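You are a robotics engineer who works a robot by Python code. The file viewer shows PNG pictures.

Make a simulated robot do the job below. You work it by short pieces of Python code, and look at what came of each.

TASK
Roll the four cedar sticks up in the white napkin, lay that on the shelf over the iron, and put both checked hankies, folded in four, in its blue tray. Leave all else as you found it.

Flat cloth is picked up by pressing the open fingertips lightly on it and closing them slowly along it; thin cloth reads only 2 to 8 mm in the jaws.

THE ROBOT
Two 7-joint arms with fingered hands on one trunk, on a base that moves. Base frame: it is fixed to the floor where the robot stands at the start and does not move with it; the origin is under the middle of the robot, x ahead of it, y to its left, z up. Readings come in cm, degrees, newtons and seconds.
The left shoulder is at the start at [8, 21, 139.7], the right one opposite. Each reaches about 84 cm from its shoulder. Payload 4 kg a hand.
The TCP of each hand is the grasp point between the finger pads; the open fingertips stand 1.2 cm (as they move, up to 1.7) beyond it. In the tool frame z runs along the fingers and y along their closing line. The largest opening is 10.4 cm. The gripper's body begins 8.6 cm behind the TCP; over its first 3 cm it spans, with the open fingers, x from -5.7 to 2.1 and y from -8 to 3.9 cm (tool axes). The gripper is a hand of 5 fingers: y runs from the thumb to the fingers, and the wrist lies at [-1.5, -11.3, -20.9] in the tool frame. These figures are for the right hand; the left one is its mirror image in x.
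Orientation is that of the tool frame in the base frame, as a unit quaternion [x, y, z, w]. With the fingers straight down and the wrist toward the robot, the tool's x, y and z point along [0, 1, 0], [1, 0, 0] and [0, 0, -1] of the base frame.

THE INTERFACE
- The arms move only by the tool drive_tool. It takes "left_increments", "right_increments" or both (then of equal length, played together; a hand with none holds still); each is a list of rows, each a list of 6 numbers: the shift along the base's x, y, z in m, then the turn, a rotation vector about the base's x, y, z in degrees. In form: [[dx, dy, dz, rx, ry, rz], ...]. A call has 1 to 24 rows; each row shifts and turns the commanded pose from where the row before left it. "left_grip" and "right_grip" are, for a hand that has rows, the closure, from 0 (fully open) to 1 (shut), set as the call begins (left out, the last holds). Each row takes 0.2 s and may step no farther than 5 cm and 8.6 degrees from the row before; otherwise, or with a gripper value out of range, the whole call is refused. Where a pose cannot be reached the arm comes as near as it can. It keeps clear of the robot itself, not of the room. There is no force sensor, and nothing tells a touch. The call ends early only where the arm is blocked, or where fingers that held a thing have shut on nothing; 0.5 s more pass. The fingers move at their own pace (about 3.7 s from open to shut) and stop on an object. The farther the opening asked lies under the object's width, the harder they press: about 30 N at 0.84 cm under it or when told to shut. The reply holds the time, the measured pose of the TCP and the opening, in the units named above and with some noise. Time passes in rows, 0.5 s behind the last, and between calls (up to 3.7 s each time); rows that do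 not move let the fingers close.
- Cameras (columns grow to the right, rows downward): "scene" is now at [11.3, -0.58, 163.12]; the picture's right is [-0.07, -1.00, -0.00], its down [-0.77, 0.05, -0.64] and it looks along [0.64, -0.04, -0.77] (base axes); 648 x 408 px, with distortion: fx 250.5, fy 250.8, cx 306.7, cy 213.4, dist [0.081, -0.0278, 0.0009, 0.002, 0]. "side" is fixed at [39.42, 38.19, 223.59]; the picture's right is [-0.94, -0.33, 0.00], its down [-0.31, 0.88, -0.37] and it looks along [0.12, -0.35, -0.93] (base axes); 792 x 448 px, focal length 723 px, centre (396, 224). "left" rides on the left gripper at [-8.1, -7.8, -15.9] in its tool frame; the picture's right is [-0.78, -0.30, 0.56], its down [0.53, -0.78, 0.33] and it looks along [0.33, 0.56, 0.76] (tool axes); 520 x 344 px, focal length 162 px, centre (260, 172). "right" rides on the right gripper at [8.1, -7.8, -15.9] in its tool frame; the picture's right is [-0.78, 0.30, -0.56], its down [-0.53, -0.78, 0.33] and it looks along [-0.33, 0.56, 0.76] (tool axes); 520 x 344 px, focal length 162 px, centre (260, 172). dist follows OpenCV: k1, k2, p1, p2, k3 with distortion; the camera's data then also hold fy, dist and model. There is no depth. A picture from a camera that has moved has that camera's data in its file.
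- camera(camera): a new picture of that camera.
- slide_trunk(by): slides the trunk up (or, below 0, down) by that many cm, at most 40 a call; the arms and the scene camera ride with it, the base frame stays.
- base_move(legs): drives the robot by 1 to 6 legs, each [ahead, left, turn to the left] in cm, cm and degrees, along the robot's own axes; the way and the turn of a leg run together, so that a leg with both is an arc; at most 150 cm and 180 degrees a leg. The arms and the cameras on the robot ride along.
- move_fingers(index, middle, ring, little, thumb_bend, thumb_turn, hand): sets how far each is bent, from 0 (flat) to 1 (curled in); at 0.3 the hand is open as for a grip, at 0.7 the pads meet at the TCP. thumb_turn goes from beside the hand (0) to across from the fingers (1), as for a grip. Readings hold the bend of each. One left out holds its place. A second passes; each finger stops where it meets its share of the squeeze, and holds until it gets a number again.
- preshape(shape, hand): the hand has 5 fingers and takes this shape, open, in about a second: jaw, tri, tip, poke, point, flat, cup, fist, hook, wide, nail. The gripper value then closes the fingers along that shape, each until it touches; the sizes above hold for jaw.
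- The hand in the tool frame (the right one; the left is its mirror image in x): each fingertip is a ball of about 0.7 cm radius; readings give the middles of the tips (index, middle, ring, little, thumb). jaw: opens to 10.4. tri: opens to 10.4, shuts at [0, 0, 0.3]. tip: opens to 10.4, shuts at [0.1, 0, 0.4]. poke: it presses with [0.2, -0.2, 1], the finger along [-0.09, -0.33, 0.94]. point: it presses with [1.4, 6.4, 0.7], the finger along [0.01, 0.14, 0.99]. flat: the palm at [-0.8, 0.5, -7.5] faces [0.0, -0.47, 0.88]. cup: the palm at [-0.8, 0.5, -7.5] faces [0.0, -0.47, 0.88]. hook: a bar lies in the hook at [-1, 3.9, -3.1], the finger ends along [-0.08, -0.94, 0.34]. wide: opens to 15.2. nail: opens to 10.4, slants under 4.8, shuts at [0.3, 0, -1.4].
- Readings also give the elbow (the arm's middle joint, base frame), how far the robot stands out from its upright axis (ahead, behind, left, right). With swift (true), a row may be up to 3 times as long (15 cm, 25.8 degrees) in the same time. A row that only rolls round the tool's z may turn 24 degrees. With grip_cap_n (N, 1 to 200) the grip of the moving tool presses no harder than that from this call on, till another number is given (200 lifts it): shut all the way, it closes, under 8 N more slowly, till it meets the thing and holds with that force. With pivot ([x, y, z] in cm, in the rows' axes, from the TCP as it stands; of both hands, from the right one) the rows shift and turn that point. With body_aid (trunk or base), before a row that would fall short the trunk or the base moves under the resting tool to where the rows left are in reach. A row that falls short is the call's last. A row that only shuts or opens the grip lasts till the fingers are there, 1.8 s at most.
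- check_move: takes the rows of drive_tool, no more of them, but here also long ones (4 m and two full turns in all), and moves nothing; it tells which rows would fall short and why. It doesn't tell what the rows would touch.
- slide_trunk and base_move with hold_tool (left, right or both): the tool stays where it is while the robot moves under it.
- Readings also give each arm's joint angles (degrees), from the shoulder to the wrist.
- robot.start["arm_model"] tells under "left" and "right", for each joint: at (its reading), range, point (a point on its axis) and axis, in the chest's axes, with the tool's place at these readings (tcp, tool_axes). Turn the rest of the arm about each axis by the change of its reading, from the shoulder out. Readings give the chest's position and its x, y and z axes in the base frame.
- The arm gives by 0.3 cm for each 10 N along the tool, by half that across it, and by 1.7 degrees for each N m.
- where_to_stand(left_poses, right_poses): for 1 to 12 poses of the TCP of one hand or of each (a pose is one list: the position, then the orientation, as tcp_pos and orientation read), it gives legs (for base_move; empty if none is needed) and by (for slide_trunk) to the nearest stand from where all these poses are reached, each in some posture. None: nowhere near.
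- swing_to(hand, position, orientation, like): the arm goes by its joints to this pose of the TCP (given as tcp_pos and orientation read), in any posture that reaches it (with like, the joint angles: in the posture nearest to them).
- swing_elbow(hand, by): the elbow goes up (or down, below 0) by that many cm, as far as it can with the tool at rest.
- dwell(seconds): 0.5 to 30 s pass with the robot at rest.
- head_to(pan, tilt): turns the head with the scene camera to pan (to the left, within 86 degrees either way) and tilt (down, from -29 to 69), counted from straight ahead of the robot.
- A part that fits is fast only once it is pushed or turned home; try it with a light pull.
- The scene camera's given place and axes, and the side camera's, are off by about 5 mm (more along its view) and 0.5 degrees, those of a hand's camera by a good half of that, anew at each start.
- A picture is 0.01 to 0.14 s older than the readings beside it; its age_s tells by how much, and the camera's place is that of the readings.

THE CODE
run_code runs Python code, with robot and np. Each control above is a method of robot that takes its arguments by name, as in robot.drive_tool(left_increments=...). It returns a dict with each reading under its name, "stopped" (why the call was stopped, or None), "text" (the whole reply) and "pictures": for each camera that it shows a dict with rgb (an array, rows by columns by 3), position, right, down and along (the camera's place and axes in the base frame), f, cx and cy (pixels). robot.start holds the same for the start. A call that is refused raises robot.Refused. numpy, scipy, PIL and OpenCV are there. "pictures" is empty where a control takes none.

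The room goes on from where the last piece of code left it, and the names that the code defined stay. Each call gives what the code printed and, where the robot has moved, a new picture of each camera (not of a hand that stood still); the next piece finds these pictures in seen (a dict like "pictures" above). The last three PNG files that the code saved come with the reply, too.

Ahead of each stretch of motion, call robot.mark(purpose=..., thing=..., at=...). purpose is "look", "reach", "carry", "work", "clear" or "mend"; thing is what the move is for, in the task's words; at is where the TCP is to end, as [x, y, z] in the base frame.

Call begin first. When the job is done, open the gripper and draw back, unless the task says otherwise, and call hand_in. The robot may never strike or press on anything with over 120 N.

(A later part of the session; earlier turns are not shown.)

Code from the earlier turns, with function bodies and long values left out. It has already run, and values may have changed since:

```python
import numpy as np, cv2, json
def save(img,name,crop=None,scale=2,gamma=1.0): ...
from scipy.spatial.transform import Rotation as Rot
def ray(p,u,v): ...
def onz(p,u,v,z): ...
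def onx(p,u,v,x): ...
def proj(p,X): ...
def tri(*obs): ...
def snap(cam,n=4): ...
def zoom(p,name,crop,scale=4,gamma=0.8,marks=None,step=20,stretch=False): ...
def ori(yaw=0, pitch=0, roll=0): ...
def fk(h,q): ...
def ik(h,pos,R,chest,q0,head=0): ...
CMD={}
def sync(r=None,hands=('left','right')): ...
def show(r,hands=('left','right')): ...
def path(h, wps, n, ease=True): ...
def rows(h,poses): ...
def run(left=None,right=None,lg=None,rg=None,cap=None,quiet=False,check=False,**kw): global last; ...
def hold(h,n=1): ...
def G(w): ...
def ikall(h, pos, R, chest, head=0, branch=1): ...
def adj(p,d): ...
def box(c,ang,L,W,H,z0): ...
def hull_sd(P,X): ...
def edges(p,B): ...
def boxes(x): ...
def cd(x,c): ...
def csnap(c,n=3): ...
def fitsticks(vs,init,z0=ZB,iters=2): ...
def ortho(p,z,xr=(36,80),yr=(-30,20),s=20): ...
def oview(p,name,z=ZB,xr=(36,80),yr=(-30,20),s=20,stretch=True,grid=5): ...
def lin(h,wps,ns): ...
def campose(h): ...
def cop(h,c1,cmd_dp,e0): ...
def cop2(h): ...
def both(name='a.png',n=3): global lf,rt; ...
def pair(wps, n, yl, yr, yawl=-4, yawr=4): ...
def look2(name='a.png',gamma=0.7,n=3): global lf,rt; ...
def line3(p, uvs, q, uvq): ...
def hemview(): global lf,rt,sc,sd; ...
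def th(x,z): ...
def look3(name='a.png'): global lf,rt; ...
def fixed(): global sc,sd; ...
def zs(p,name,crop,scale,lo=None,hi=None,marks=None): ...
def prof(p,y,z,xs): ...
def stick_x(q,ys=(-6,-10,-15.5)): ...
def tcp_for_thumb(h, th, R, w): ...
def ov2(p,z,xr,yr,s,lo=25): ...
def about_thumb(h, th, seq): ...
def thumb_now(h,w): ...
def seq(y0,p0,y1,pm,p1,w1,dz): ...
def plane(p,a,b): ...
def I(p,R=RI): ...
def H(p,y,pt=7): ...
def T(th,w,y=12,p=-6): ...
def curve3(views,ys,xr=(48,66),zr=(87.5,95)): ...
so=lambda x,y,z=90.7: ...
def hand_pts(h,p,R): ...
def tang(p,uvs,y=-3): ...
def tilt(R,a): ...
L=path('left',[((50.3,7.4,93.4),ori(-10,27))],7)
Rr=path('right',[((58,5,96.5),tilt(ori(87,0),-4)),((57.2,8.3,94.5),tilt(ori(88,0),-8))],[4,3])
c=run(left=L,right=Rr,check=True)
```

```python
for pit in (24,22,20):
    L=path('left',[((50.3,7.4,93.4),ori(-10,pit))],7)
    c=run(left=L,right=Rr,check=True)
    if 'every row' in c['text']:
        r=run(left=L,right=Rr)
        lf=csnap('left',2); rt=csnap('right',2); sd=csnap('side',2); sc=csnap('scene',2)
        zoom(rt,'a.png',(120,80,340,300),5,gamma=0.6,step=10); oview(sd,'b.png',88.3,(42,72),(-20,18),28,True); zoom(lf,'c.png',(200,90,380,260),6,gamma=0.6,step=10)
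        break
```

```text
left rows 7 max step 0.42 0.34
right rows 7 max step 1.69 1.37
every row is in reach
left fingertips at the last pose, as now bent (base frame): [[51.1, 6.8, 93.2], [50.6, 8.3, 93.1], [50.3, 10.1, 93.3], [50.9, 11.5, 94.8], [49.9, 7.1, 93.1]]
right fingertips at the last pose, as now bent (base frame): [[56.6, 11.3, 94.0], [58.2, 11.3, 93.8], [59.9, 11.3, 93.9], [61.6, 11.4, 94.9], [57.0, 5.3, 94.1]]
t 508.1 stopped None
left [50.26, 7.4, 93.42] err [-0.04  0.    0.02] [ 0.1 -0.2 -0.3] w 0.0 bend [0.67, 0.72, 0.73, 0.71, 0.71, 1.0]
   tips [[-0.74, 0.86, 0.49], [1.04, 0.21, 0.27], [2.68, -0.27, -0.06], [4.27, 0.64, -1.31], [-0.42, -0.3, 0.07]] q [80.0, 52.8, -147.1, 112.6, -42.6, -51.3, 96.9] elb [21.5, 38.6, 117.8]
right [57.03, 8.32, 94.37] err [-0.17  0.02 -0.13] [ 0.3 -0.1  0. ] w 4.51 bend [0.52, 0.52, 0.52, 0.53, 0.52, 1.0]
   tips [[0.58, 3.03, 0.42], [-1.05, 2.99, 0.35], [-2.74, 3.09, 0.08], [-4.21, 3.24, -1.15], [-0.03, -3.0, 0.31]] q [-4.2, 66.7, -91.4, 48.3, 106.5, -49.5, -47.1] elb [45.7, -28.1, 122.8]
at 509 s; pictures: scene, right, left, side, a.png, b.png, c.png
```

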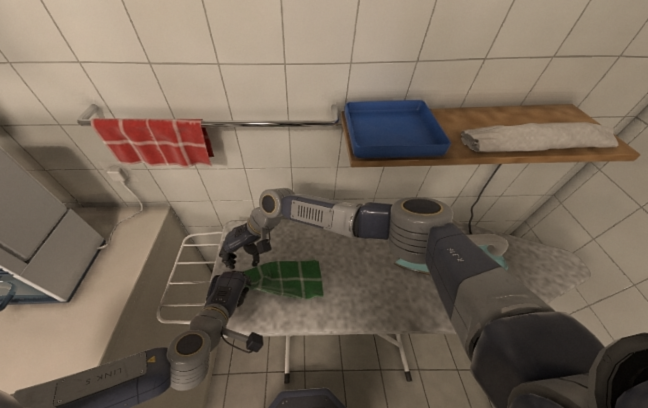

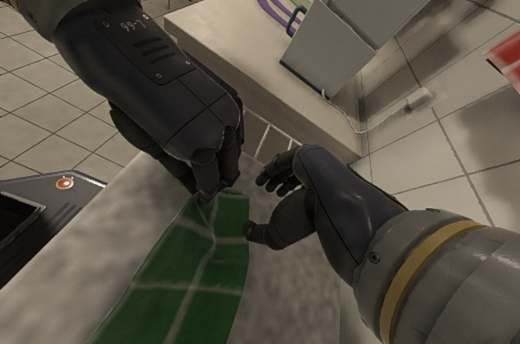

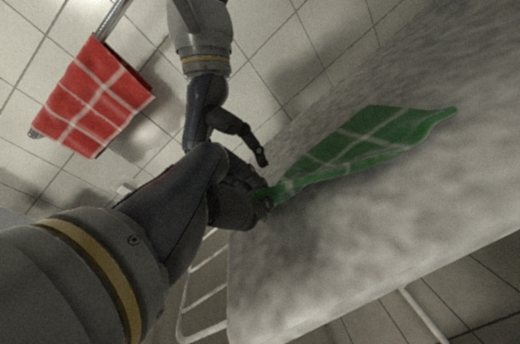

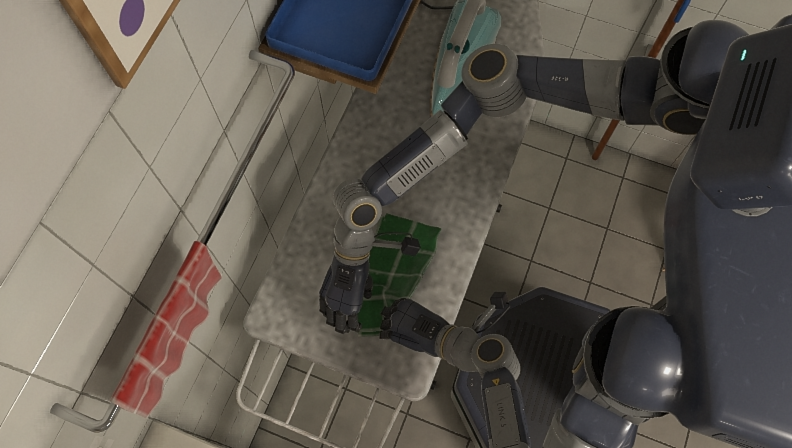

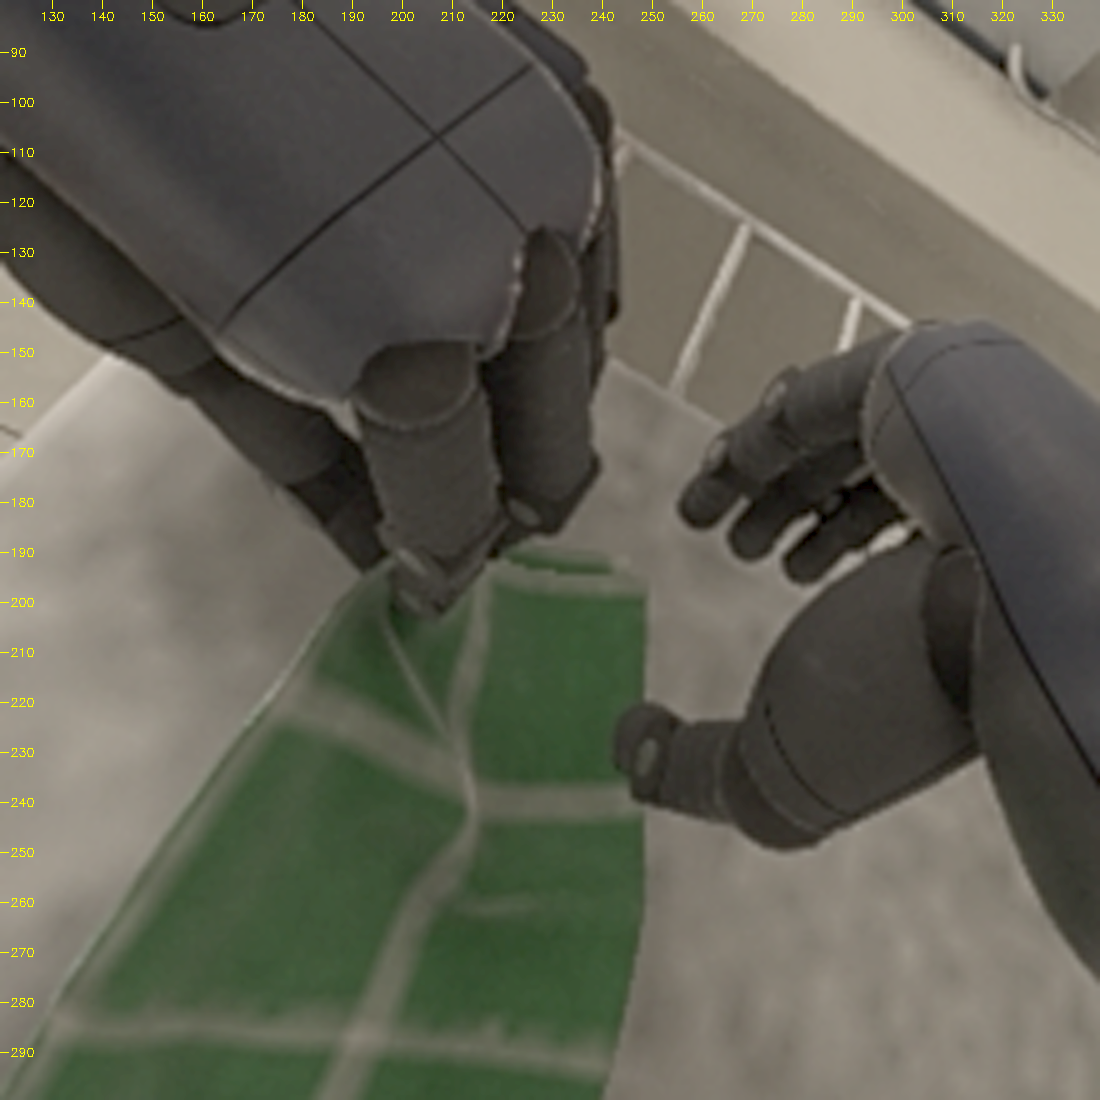

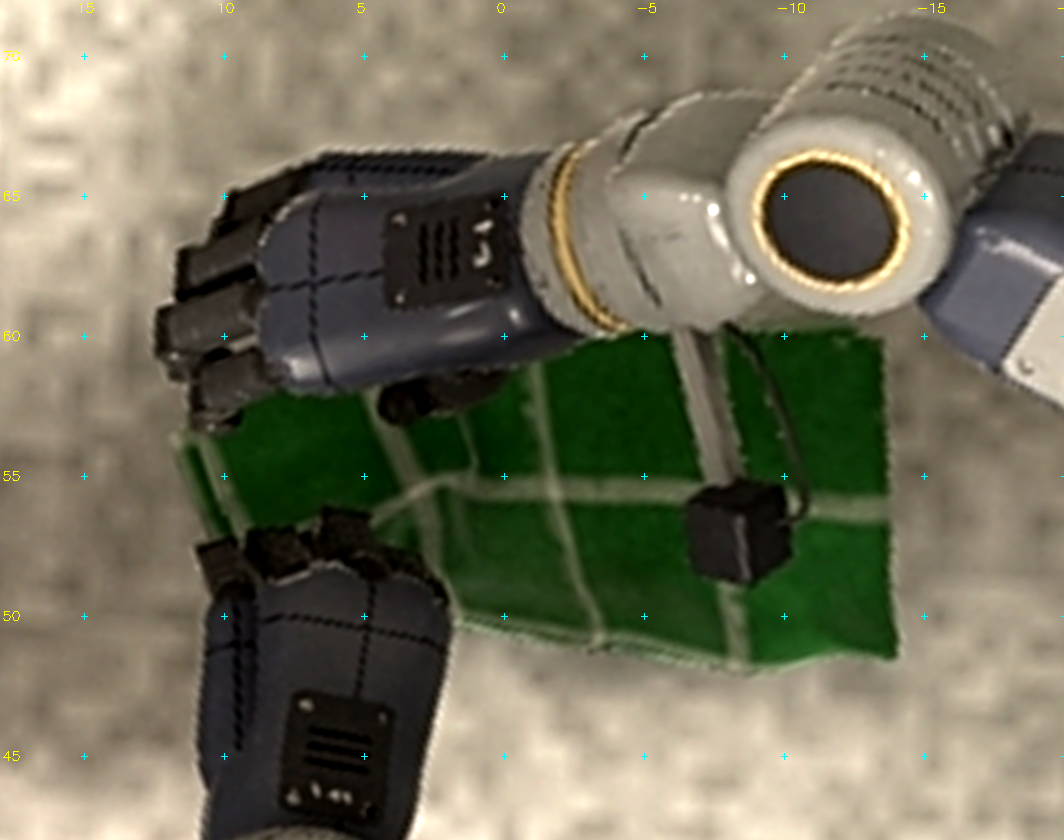

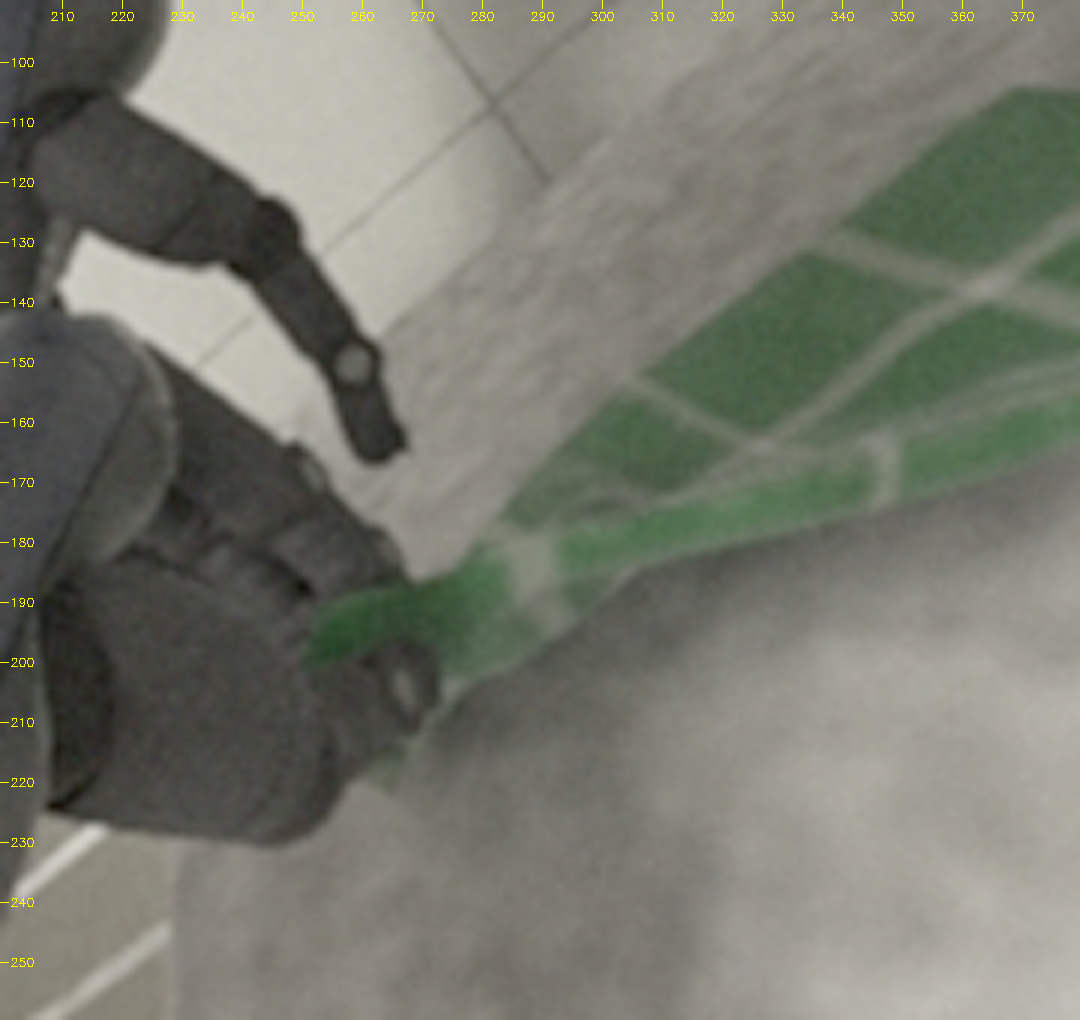

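```python
zoom(sd,'b.png',(345,290,415,350),16,gamma=0.6,step=5)
zoom(rt,'a.png',(190,170,270,250),14,gamma=0.6,step=5)
zoom(sc,'c.png',(215,245,285,305),16,gamma=0.6,step=5)
for uv in [(217,193),(232,195),(249,196),(221,190),(243,192),(213,237),(248,240)]: print(uv,[onz(rt,*uv,z).round(1).tolist() for z in (88.3,89.3,90.3)])
```

```text
(217, 193) [[52.7, 9.5, 88.3], [52.7, 9.1, 89.3], [52.6, 8.7, 90.3]]
(232, 195) [[54.9, 10.2, 88.3], [54.7, 9.7, 89.3], [54.6, 9.3, 90.3]]
(249, 196) [[57.5, 11.2, 88.3], [57.2, 10.8, 89.3], [56.9, 10.3, 90.3]]
(221, 190) [[53.1, 10.1, 88.3], [53.0, 9.7, 89.3], [52.9, 9.3, 90.3]]
(243, 192) [[56.3, 11.4, 88.3], [56.1, 10.9, 89.3], [55.9, 10.5, 90.3]]
(213, 237) [[54.7, 3.8, 88.3], [54.6, 3.6, 89.3], [54.4, 3.5, 90.3]]
(248, 240) [[59.5, 5.0, 88.3], [59.1, 4.8, 89.3], [58.8, 4.7, 90.3]]
at 509 s; pictures: b.png, a.png, c.png
```

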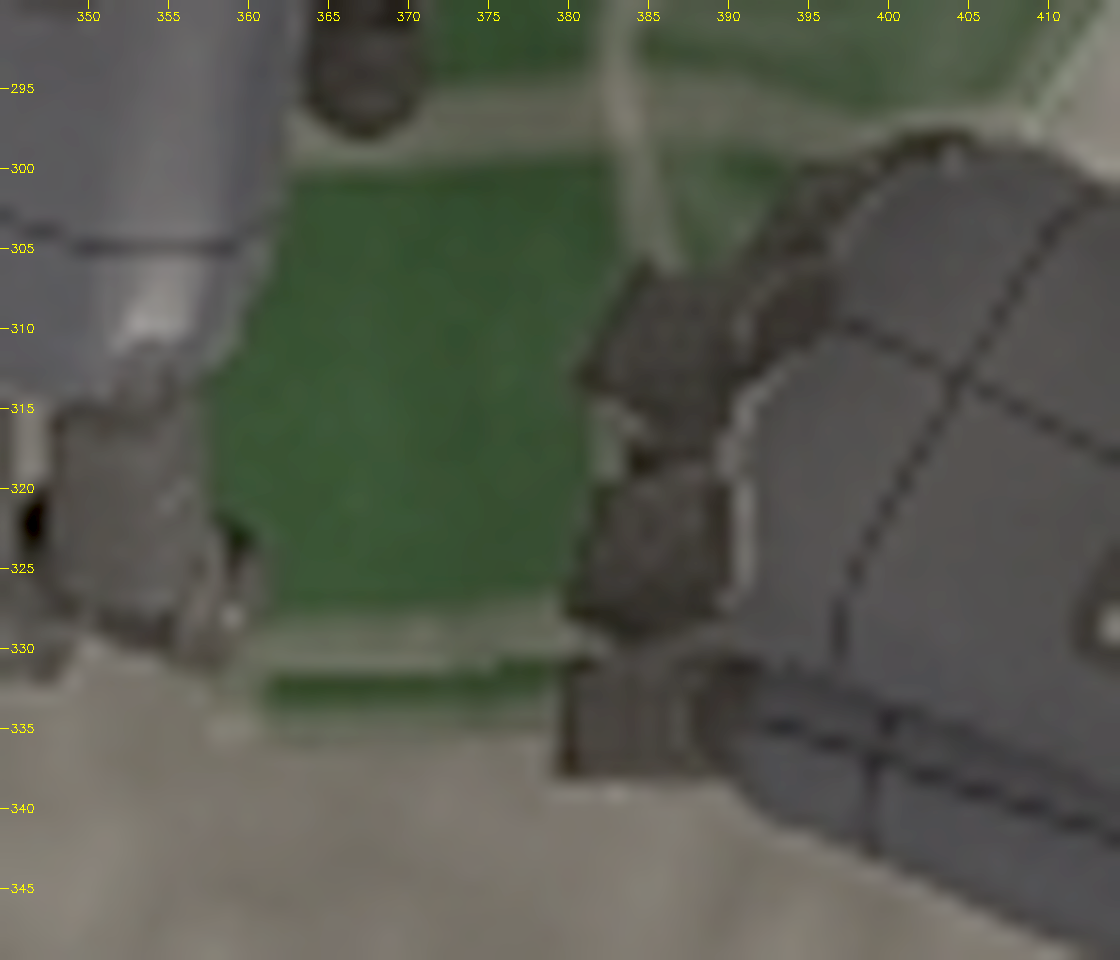

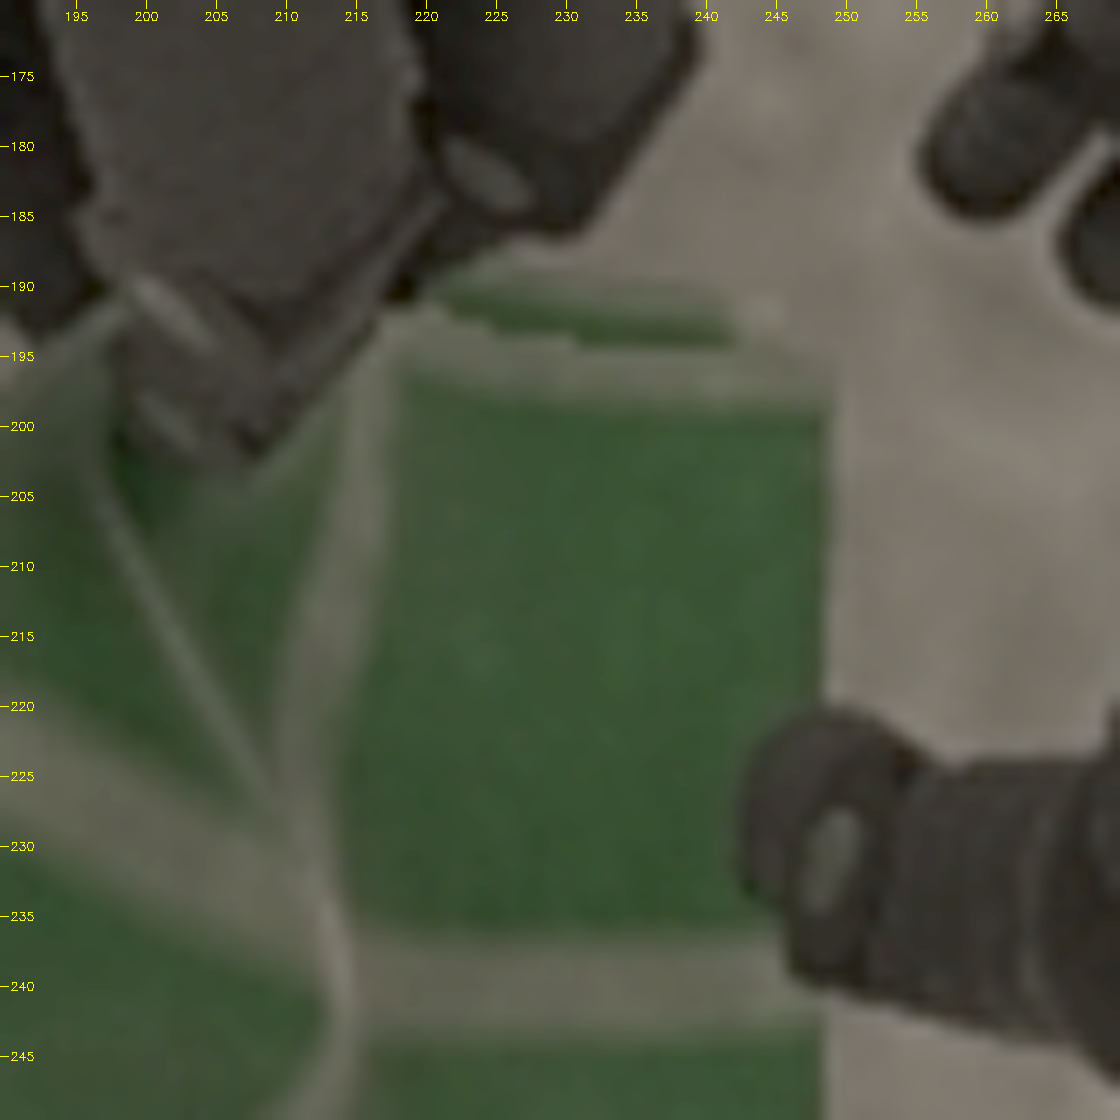

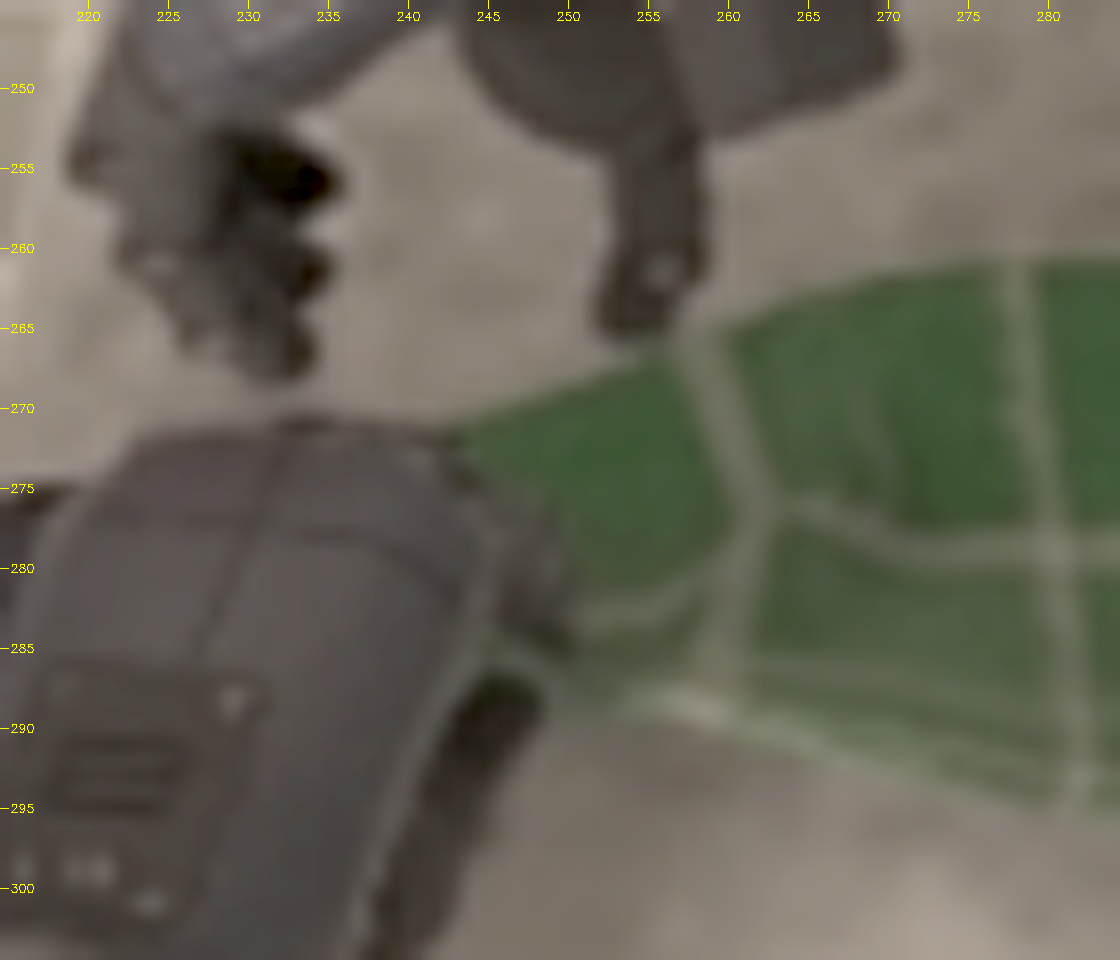

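```python
robot.mark(purpose='carry',thing='green checked hanky',at=[47.8,10.3,89.9])
L=path('left',[((49.4,9.0,91.6),ori(-9,16)),((47.8,10.3,89.9),ori(-6,8))],[4,4])
c=run(left=L,check=True)
if 'every row' in c['text']:
    r=run(left=L,quiet=True)
    robot.mark(purpose='clear',thing='green checked hanky',at=[46,24,104])
    L=lin('left',[((47.2,10.3,89.85),ori(-6,4)),((45.9,10.3,89.8),ori(-6,0)),((44.0,10.3,89.8),ori(-6,-2)),((43.6,10.8,92),None),((44,14,96),None),((45,19,100),ori(-8,0)),((46,22,103),ori(-8,2))],[3,3,3,2,2,2,2])
    c=run(left=L,check=True)
    if 'every row' in c['text']:
        r=run(left=L,lg=G(2.6))
    lf=csnap('left',2); rt=csnap('right',2); sd=csnap('side',2); sc=csnap('scene',2)
    zoom(rt,'a.png',(100,120,320,344),5,gamma=0.6,step=10); oview(sd,'b.png',88.3,(40,70),(-20,18),28,True); zoom(lf,'c.png',(260,20,520,240),5,gamma=0.6,step=10)
```

```text
left rows 8 max step 0.69 2.14
every row is in reach
left fingertips at the last pose, as now bent (base frame): [[48.5, 9.5, 89.4], [48.0, 11.2, 89.6], [47.6, 13.0, 89.9], [48.5, 14.4, 91.2], [47.3, 9.9, 89.7]]
left rows 17 max step 3.24 1.41
every row is in reach
left fingertips at the last pose, as now bent (base frame): [[46.7, 21.1, 102.4], [46.2, 22.9, 102.7], [46.0, 24.7, 103.0], [47.0, 26.0, 104.2], [45.6, 21.7, 102.8]]
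t 516.2 stopped None
left [45.89, 21.93, 102.85] err [-0.11 -0.07 -0.15] [ 0.1  0.1 -0.1] w 2.59 bend [0.6, 0.6, 0.6, 0.6, 0.6, 1.0]
   tips [[-0.57, 1.94, 0.4], [1.14, 1.96, 0.37], [2.69, 2.02, 0.04], [4.31, 2.31, -1.28], [0.05, -2.11, 0.27]] q [87.6, 100.3, -130.6, 129.2, 19.8, -29.2, 76.7] elb [18.0, 43.3, 141.3]
at 516 s; pictures: scene, left, side, a.png, b.png, c.png
```

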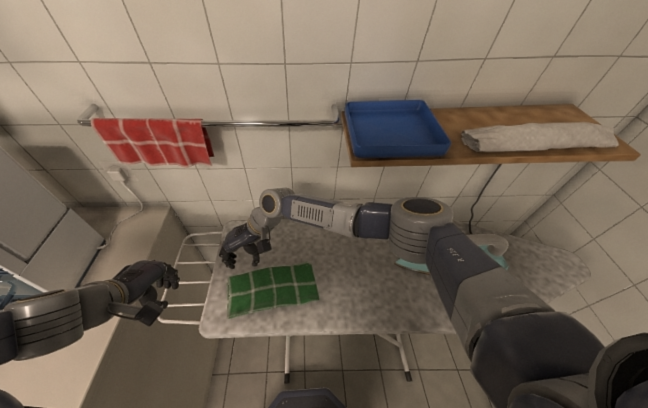

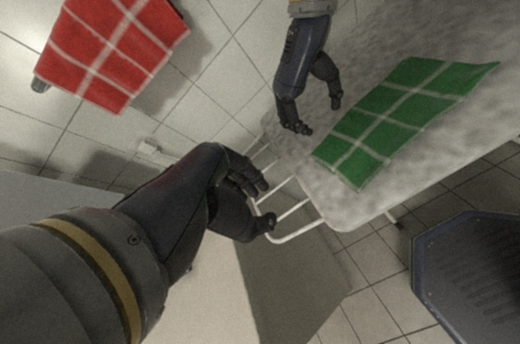

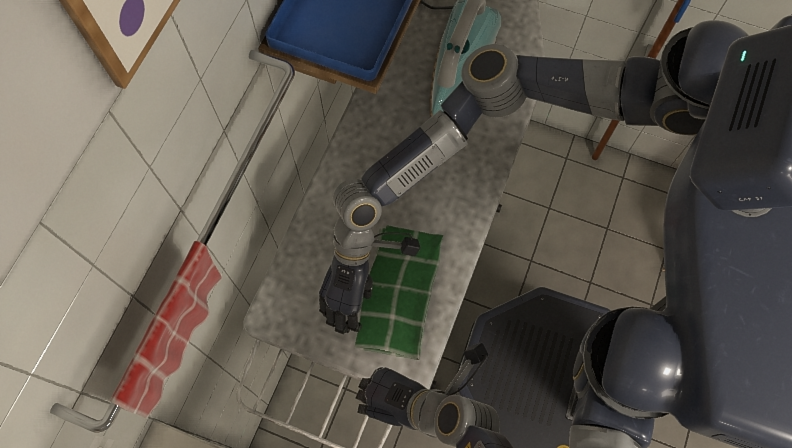

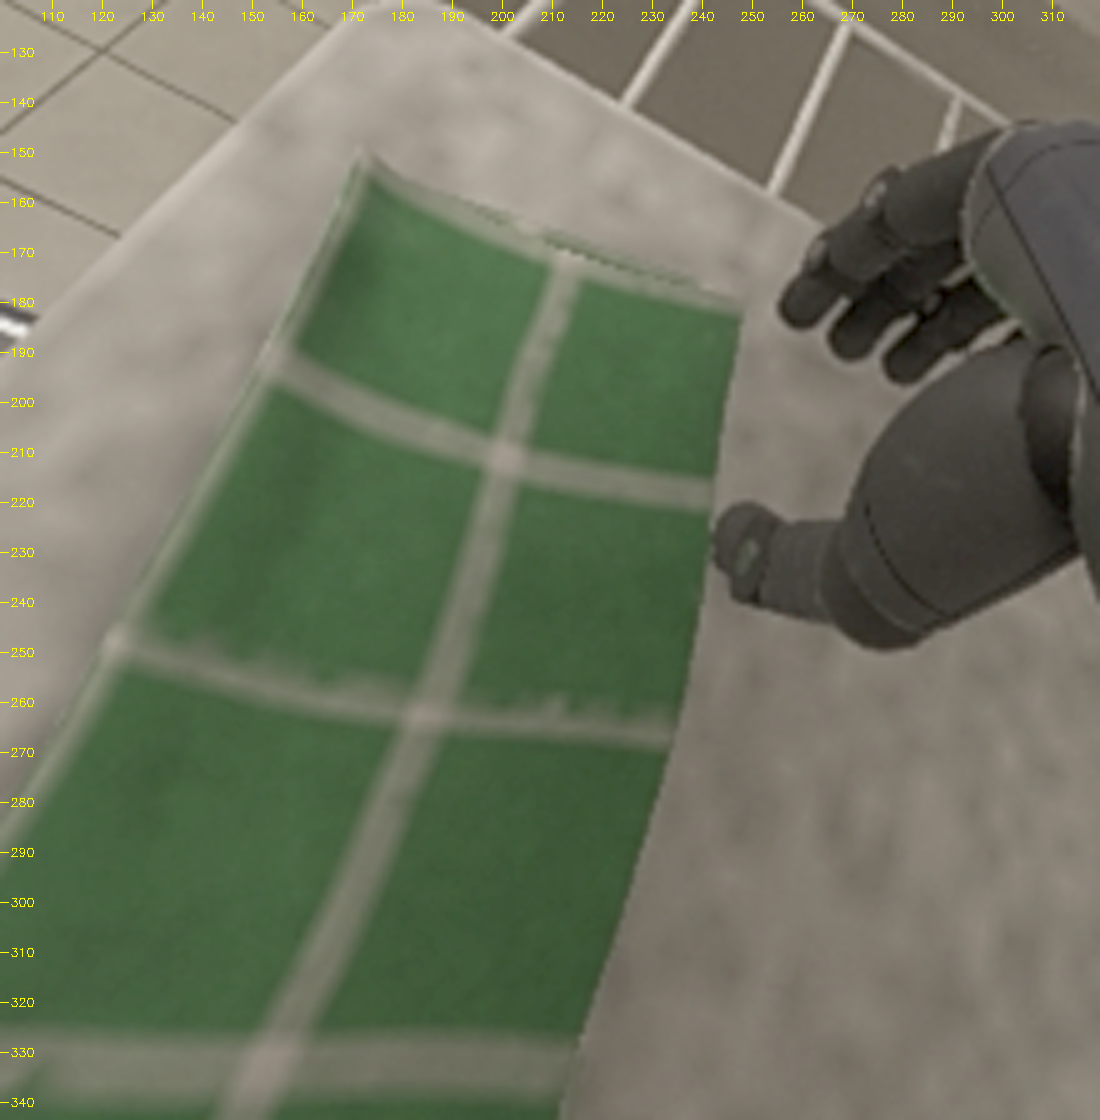

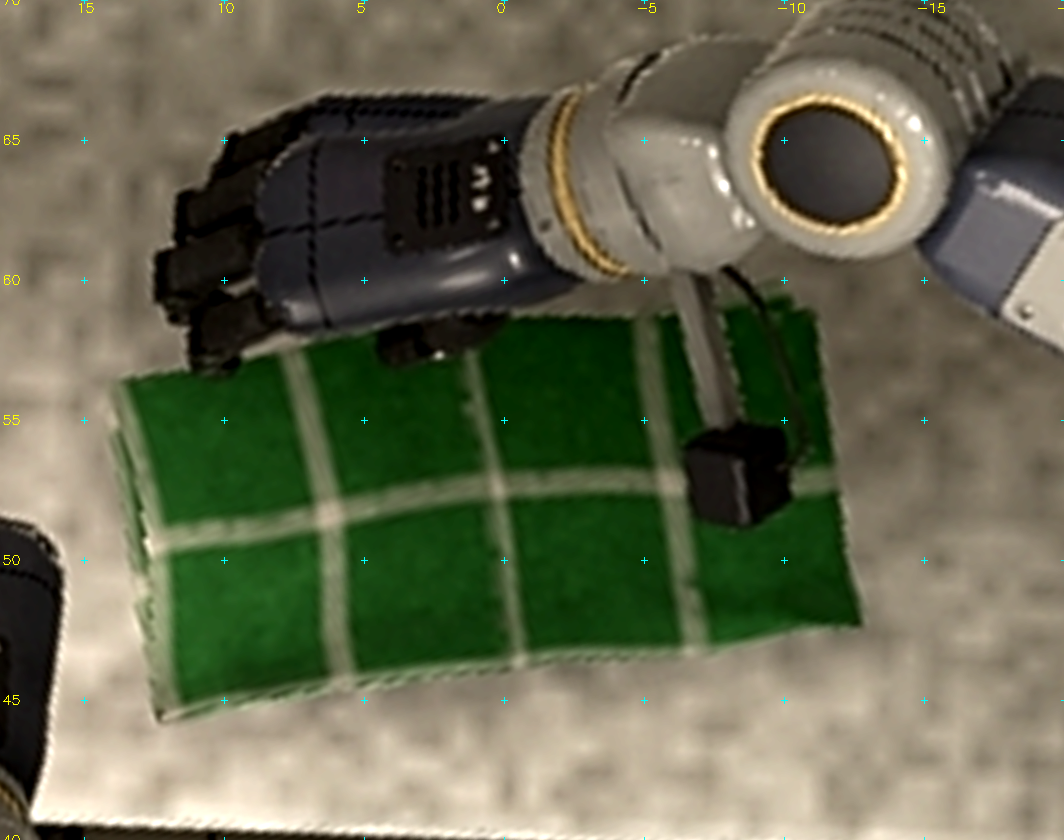

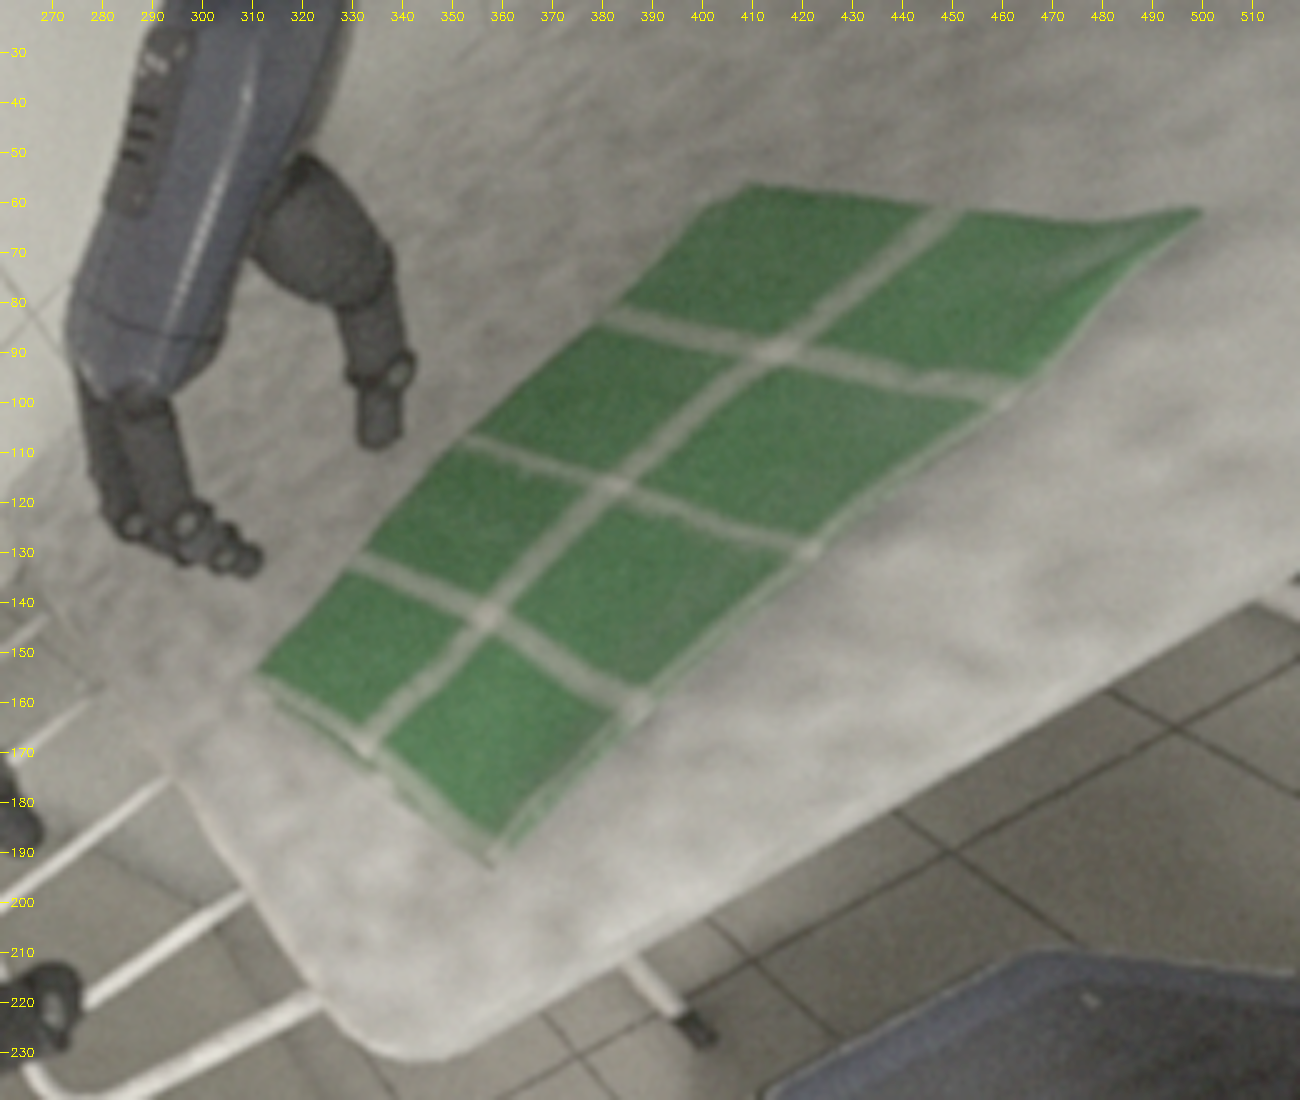

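```python
for uv in [(172,151),(212,168),(207,165),(249,178),(240,175)]: print(uv,onz(rt,*uv,88.3).round(1))
for uv in [(358,192),(333,170),(334,175),(310,153),(309,160)]: print(uv,onz(lf,*uv,88.3).round(1))
print('fold corner',tri((rt,172,151),(lf,358,192)),'mid top',tri((rt,213,171),(lf,333,168)),'cross',tri((rt,201,211),(lf,357,143)))
robot.mark(purpose='reach',thing='left end of the green checked hanky',at=[50.4,11.8,88.9])
Rp=ori(97,-2)
Rr=path('right',[((52,11.2,92.5),tilt(ori(95,-2),-2)),((50.5,11.8,89.8),Rp),((50.5,11.8,88.92),None)],[4,3,2])
c=run(right=Rr,check=True)
if 'every row' in c['text']:
    r=run(right=Rr,rg=G(3.8))
    rt=csnap('right',1); zoom(rt,'a.png',(180,130,320,260),8,gamma=0.6,step=10)
    lf=csnap('left',1); zoom(lf,'c.png',(280,90,420,220),8,gamma=0.6,step=10)
```

```text
(172, 151) [44.4 12.4 88.3]
(212, 168) [50.4 12.8 88.3]
(207, 165) [49.6 12.9 88.3]
(249, 178) [56.5 14.2 88.3]
(240, 175) [54.9 14.  88.3]
(358, 192) [44.5 12.2 88.3]
(333, 170) [50.2 12.6 88.3]
(334, 175) [49.3 13.1 88.3]
(310, 153) [56.4 13.5 88.3]
(309, 160) [55.2 14.6 88.3]
fold corner (array([44.43, 12.27, 88.5 ]), [0.03, 0.03]) mid top (array([50.67, 12.4 , 88.17]), [0.12, 0.12]) cross (array([51.8 ,  6.26, 87.88]), [0.11, 0.11])
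right rows 9 max step 1.96 2.37
every row is in reach
right fingertips at the last pose, as now bent (base frame): [[49.4, 14.7, 88.3], [51.1, 14.9, 88.3], [52.7, 15.2, 88.6], [54.3, 15.6, 89.9], [50.8, 8.8, 88.6]]
t 518.3 stopped None
right [50.37, 11.96, 89.17] err [-0.13  0.16  0.25] [ 0.3 -0.1  0.2] w 3.78 bend [0.56, 0.56, 0.55, 0.55, 0.56, 1.0]
   tips [[0.6, 2.5, 0.38], [-1.07, 2.6, 0.41], [-2.79, 2.71, 0.08], [-4.26, 2.89, -1.24], [-0.03, -2.72, 0.3]] q [-9.9, 63.1, -99.1, 53.8, 98.0, -38.3, -44.1] elb [44.9, -25.5, 121.4]
at 518 s; pictures: scene, right, side, a.png, c.png
```

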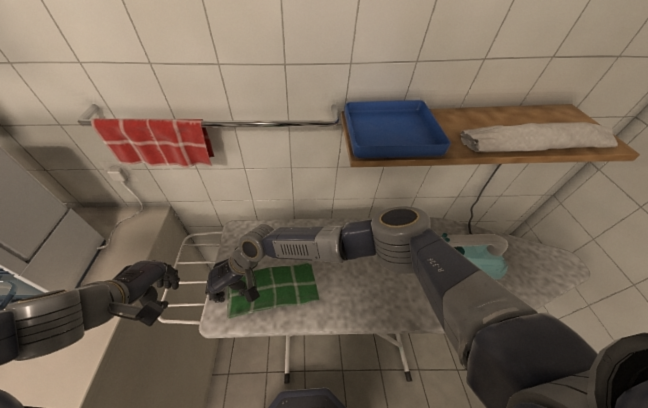

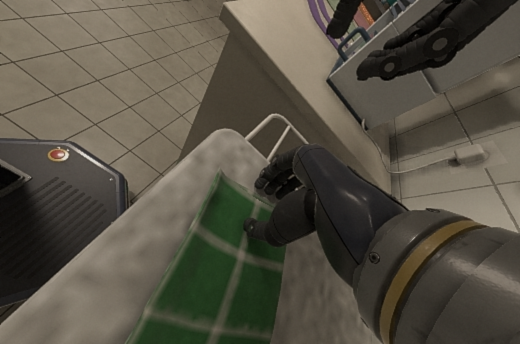

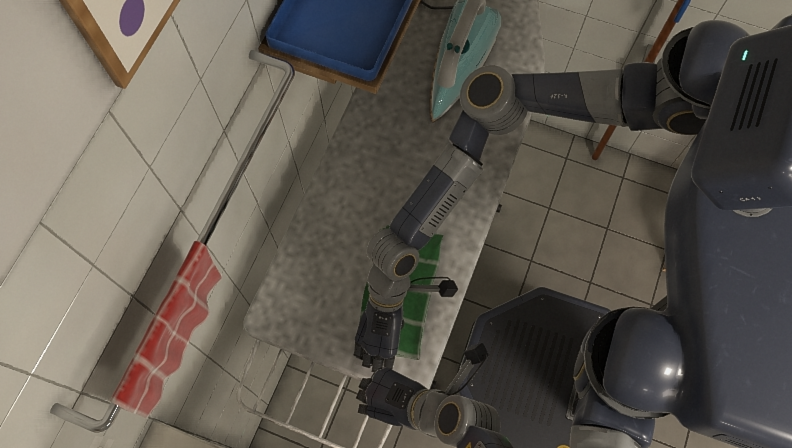

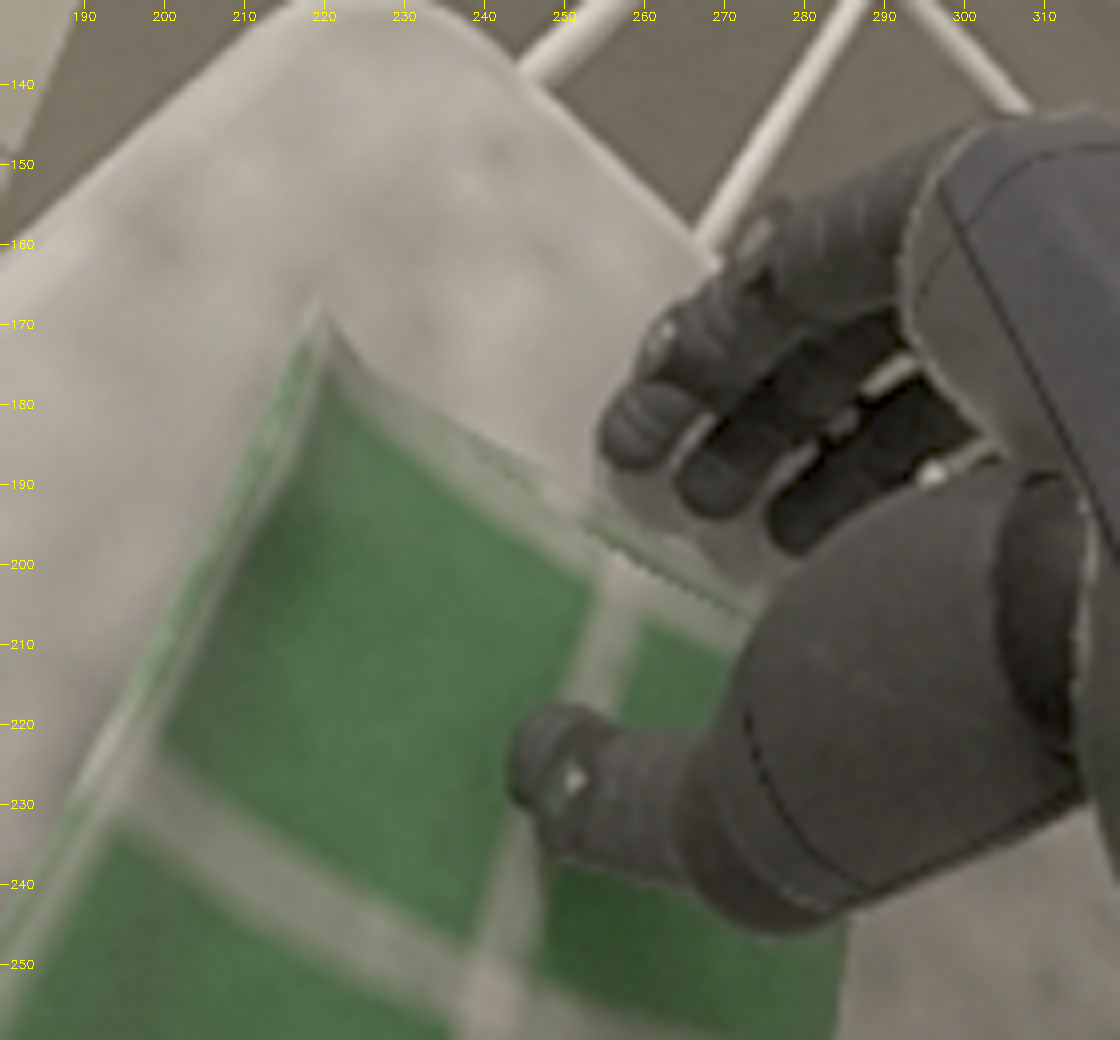

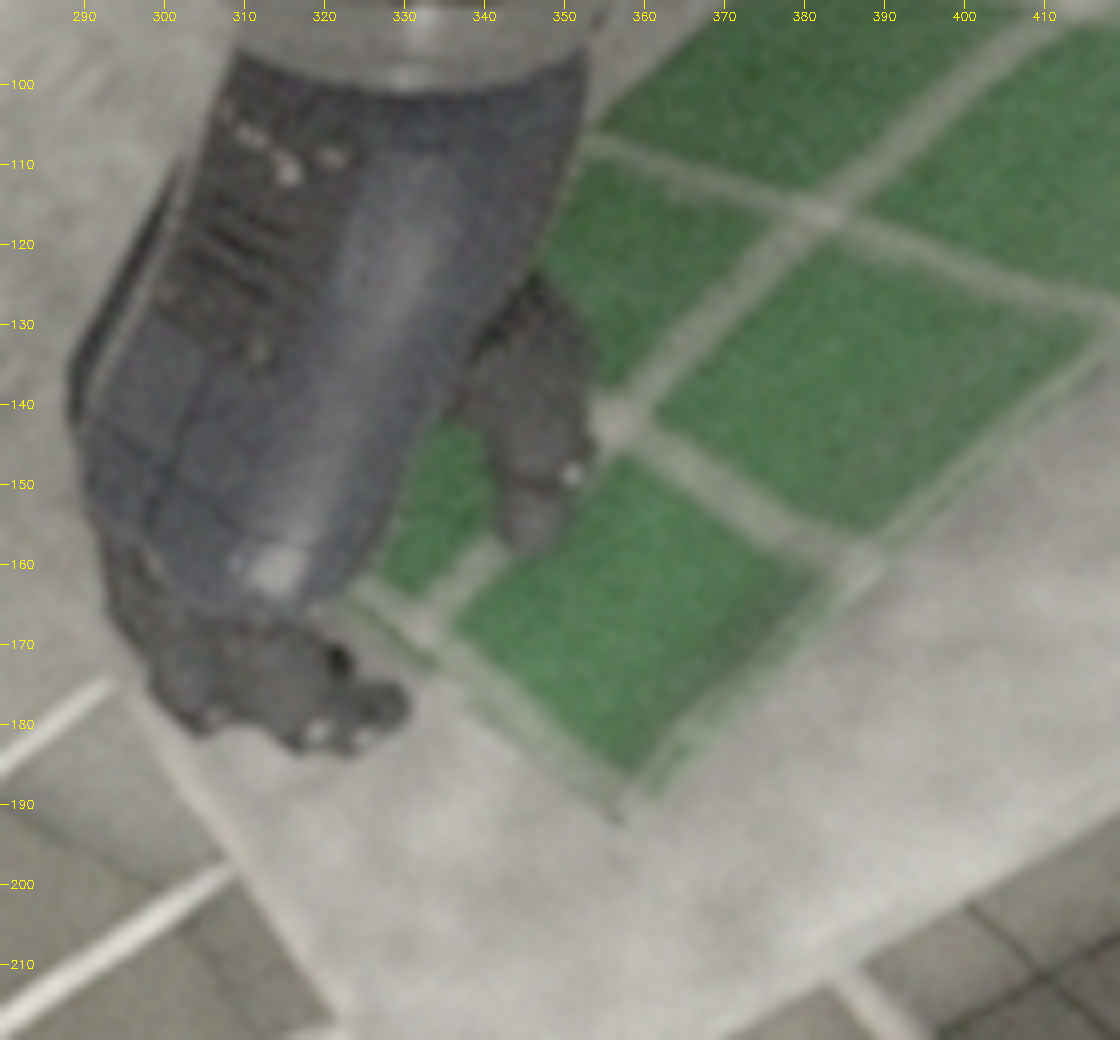

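```python
Rr=lin('right',[((50.68,10.3,88.92),None),(None,None)],[7,1])
r=run(right=Rr,rg=1,cap=20)
robot.mark(purpose='work',thing='green checked hanky',at=[53,-10,90])
Rr=path('right',[((50.75,10.0,90.6),None),((50.95,8.3,93),ori(97,-6))],[3,3])
r=run(right=Rr)
rt=csnap('right',1); zoom(rt,'a.png',(160,130,320,290),7,gamma=0.6,step=10)
lf=csnap('left',2); zoom(lf,'c.png',(290,70,440,220),8,gamma=0.6,step=10)
sc=csnap('scene',2); zoom(sc,'b.png',(200,240,330,330),9,gamma=0.6,step=10)
```

```text
t 520.4 stopped None
right [50.57, 10.66, 89.22] err [-0.11  0.36  0.3 ] [ 0.3 -0.1  0.2] w 0.0 bend [0.68, 0.7, 0.72, 0.72, 0.7, 1.0]
   tips [[0.53, 0.66, 0.48], [-1.1, 0.45, 0.48], [-2.8, 0.04, 0.06], [-4.29, 0.26, -1.26], [0.08, -0.73, 0.24]] q [-7.0, 62.8, -99.6, 56.2, 97.1, -38.6, -44.3] elb [45.0, -26.8, 121.3]
t 522.2 stopped None
right [50.88, 8.26, 92.89] err [-0.07 -0.04 -0.11] [0.  0.3 0.2] w 0.0 bend [0.69, 0.7, 0.72, 0.72, 0.7, 1.0]
   tips [[1.03, 0.56, 0.44], [-1.25, 0.41, 0.53], [-2.8, 0.04, 0.06], [-4.29, 0.26, -1.26], [-0.13, -0.4, 0.22]] q [-3.6, 69.9, -102.9, 64.0, 95.5, -43.1, -35.9] elb [46.5, -28.3, 124.7]
at 522 s; pictures: scene, right, side, a.png, c.png, b.png
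```

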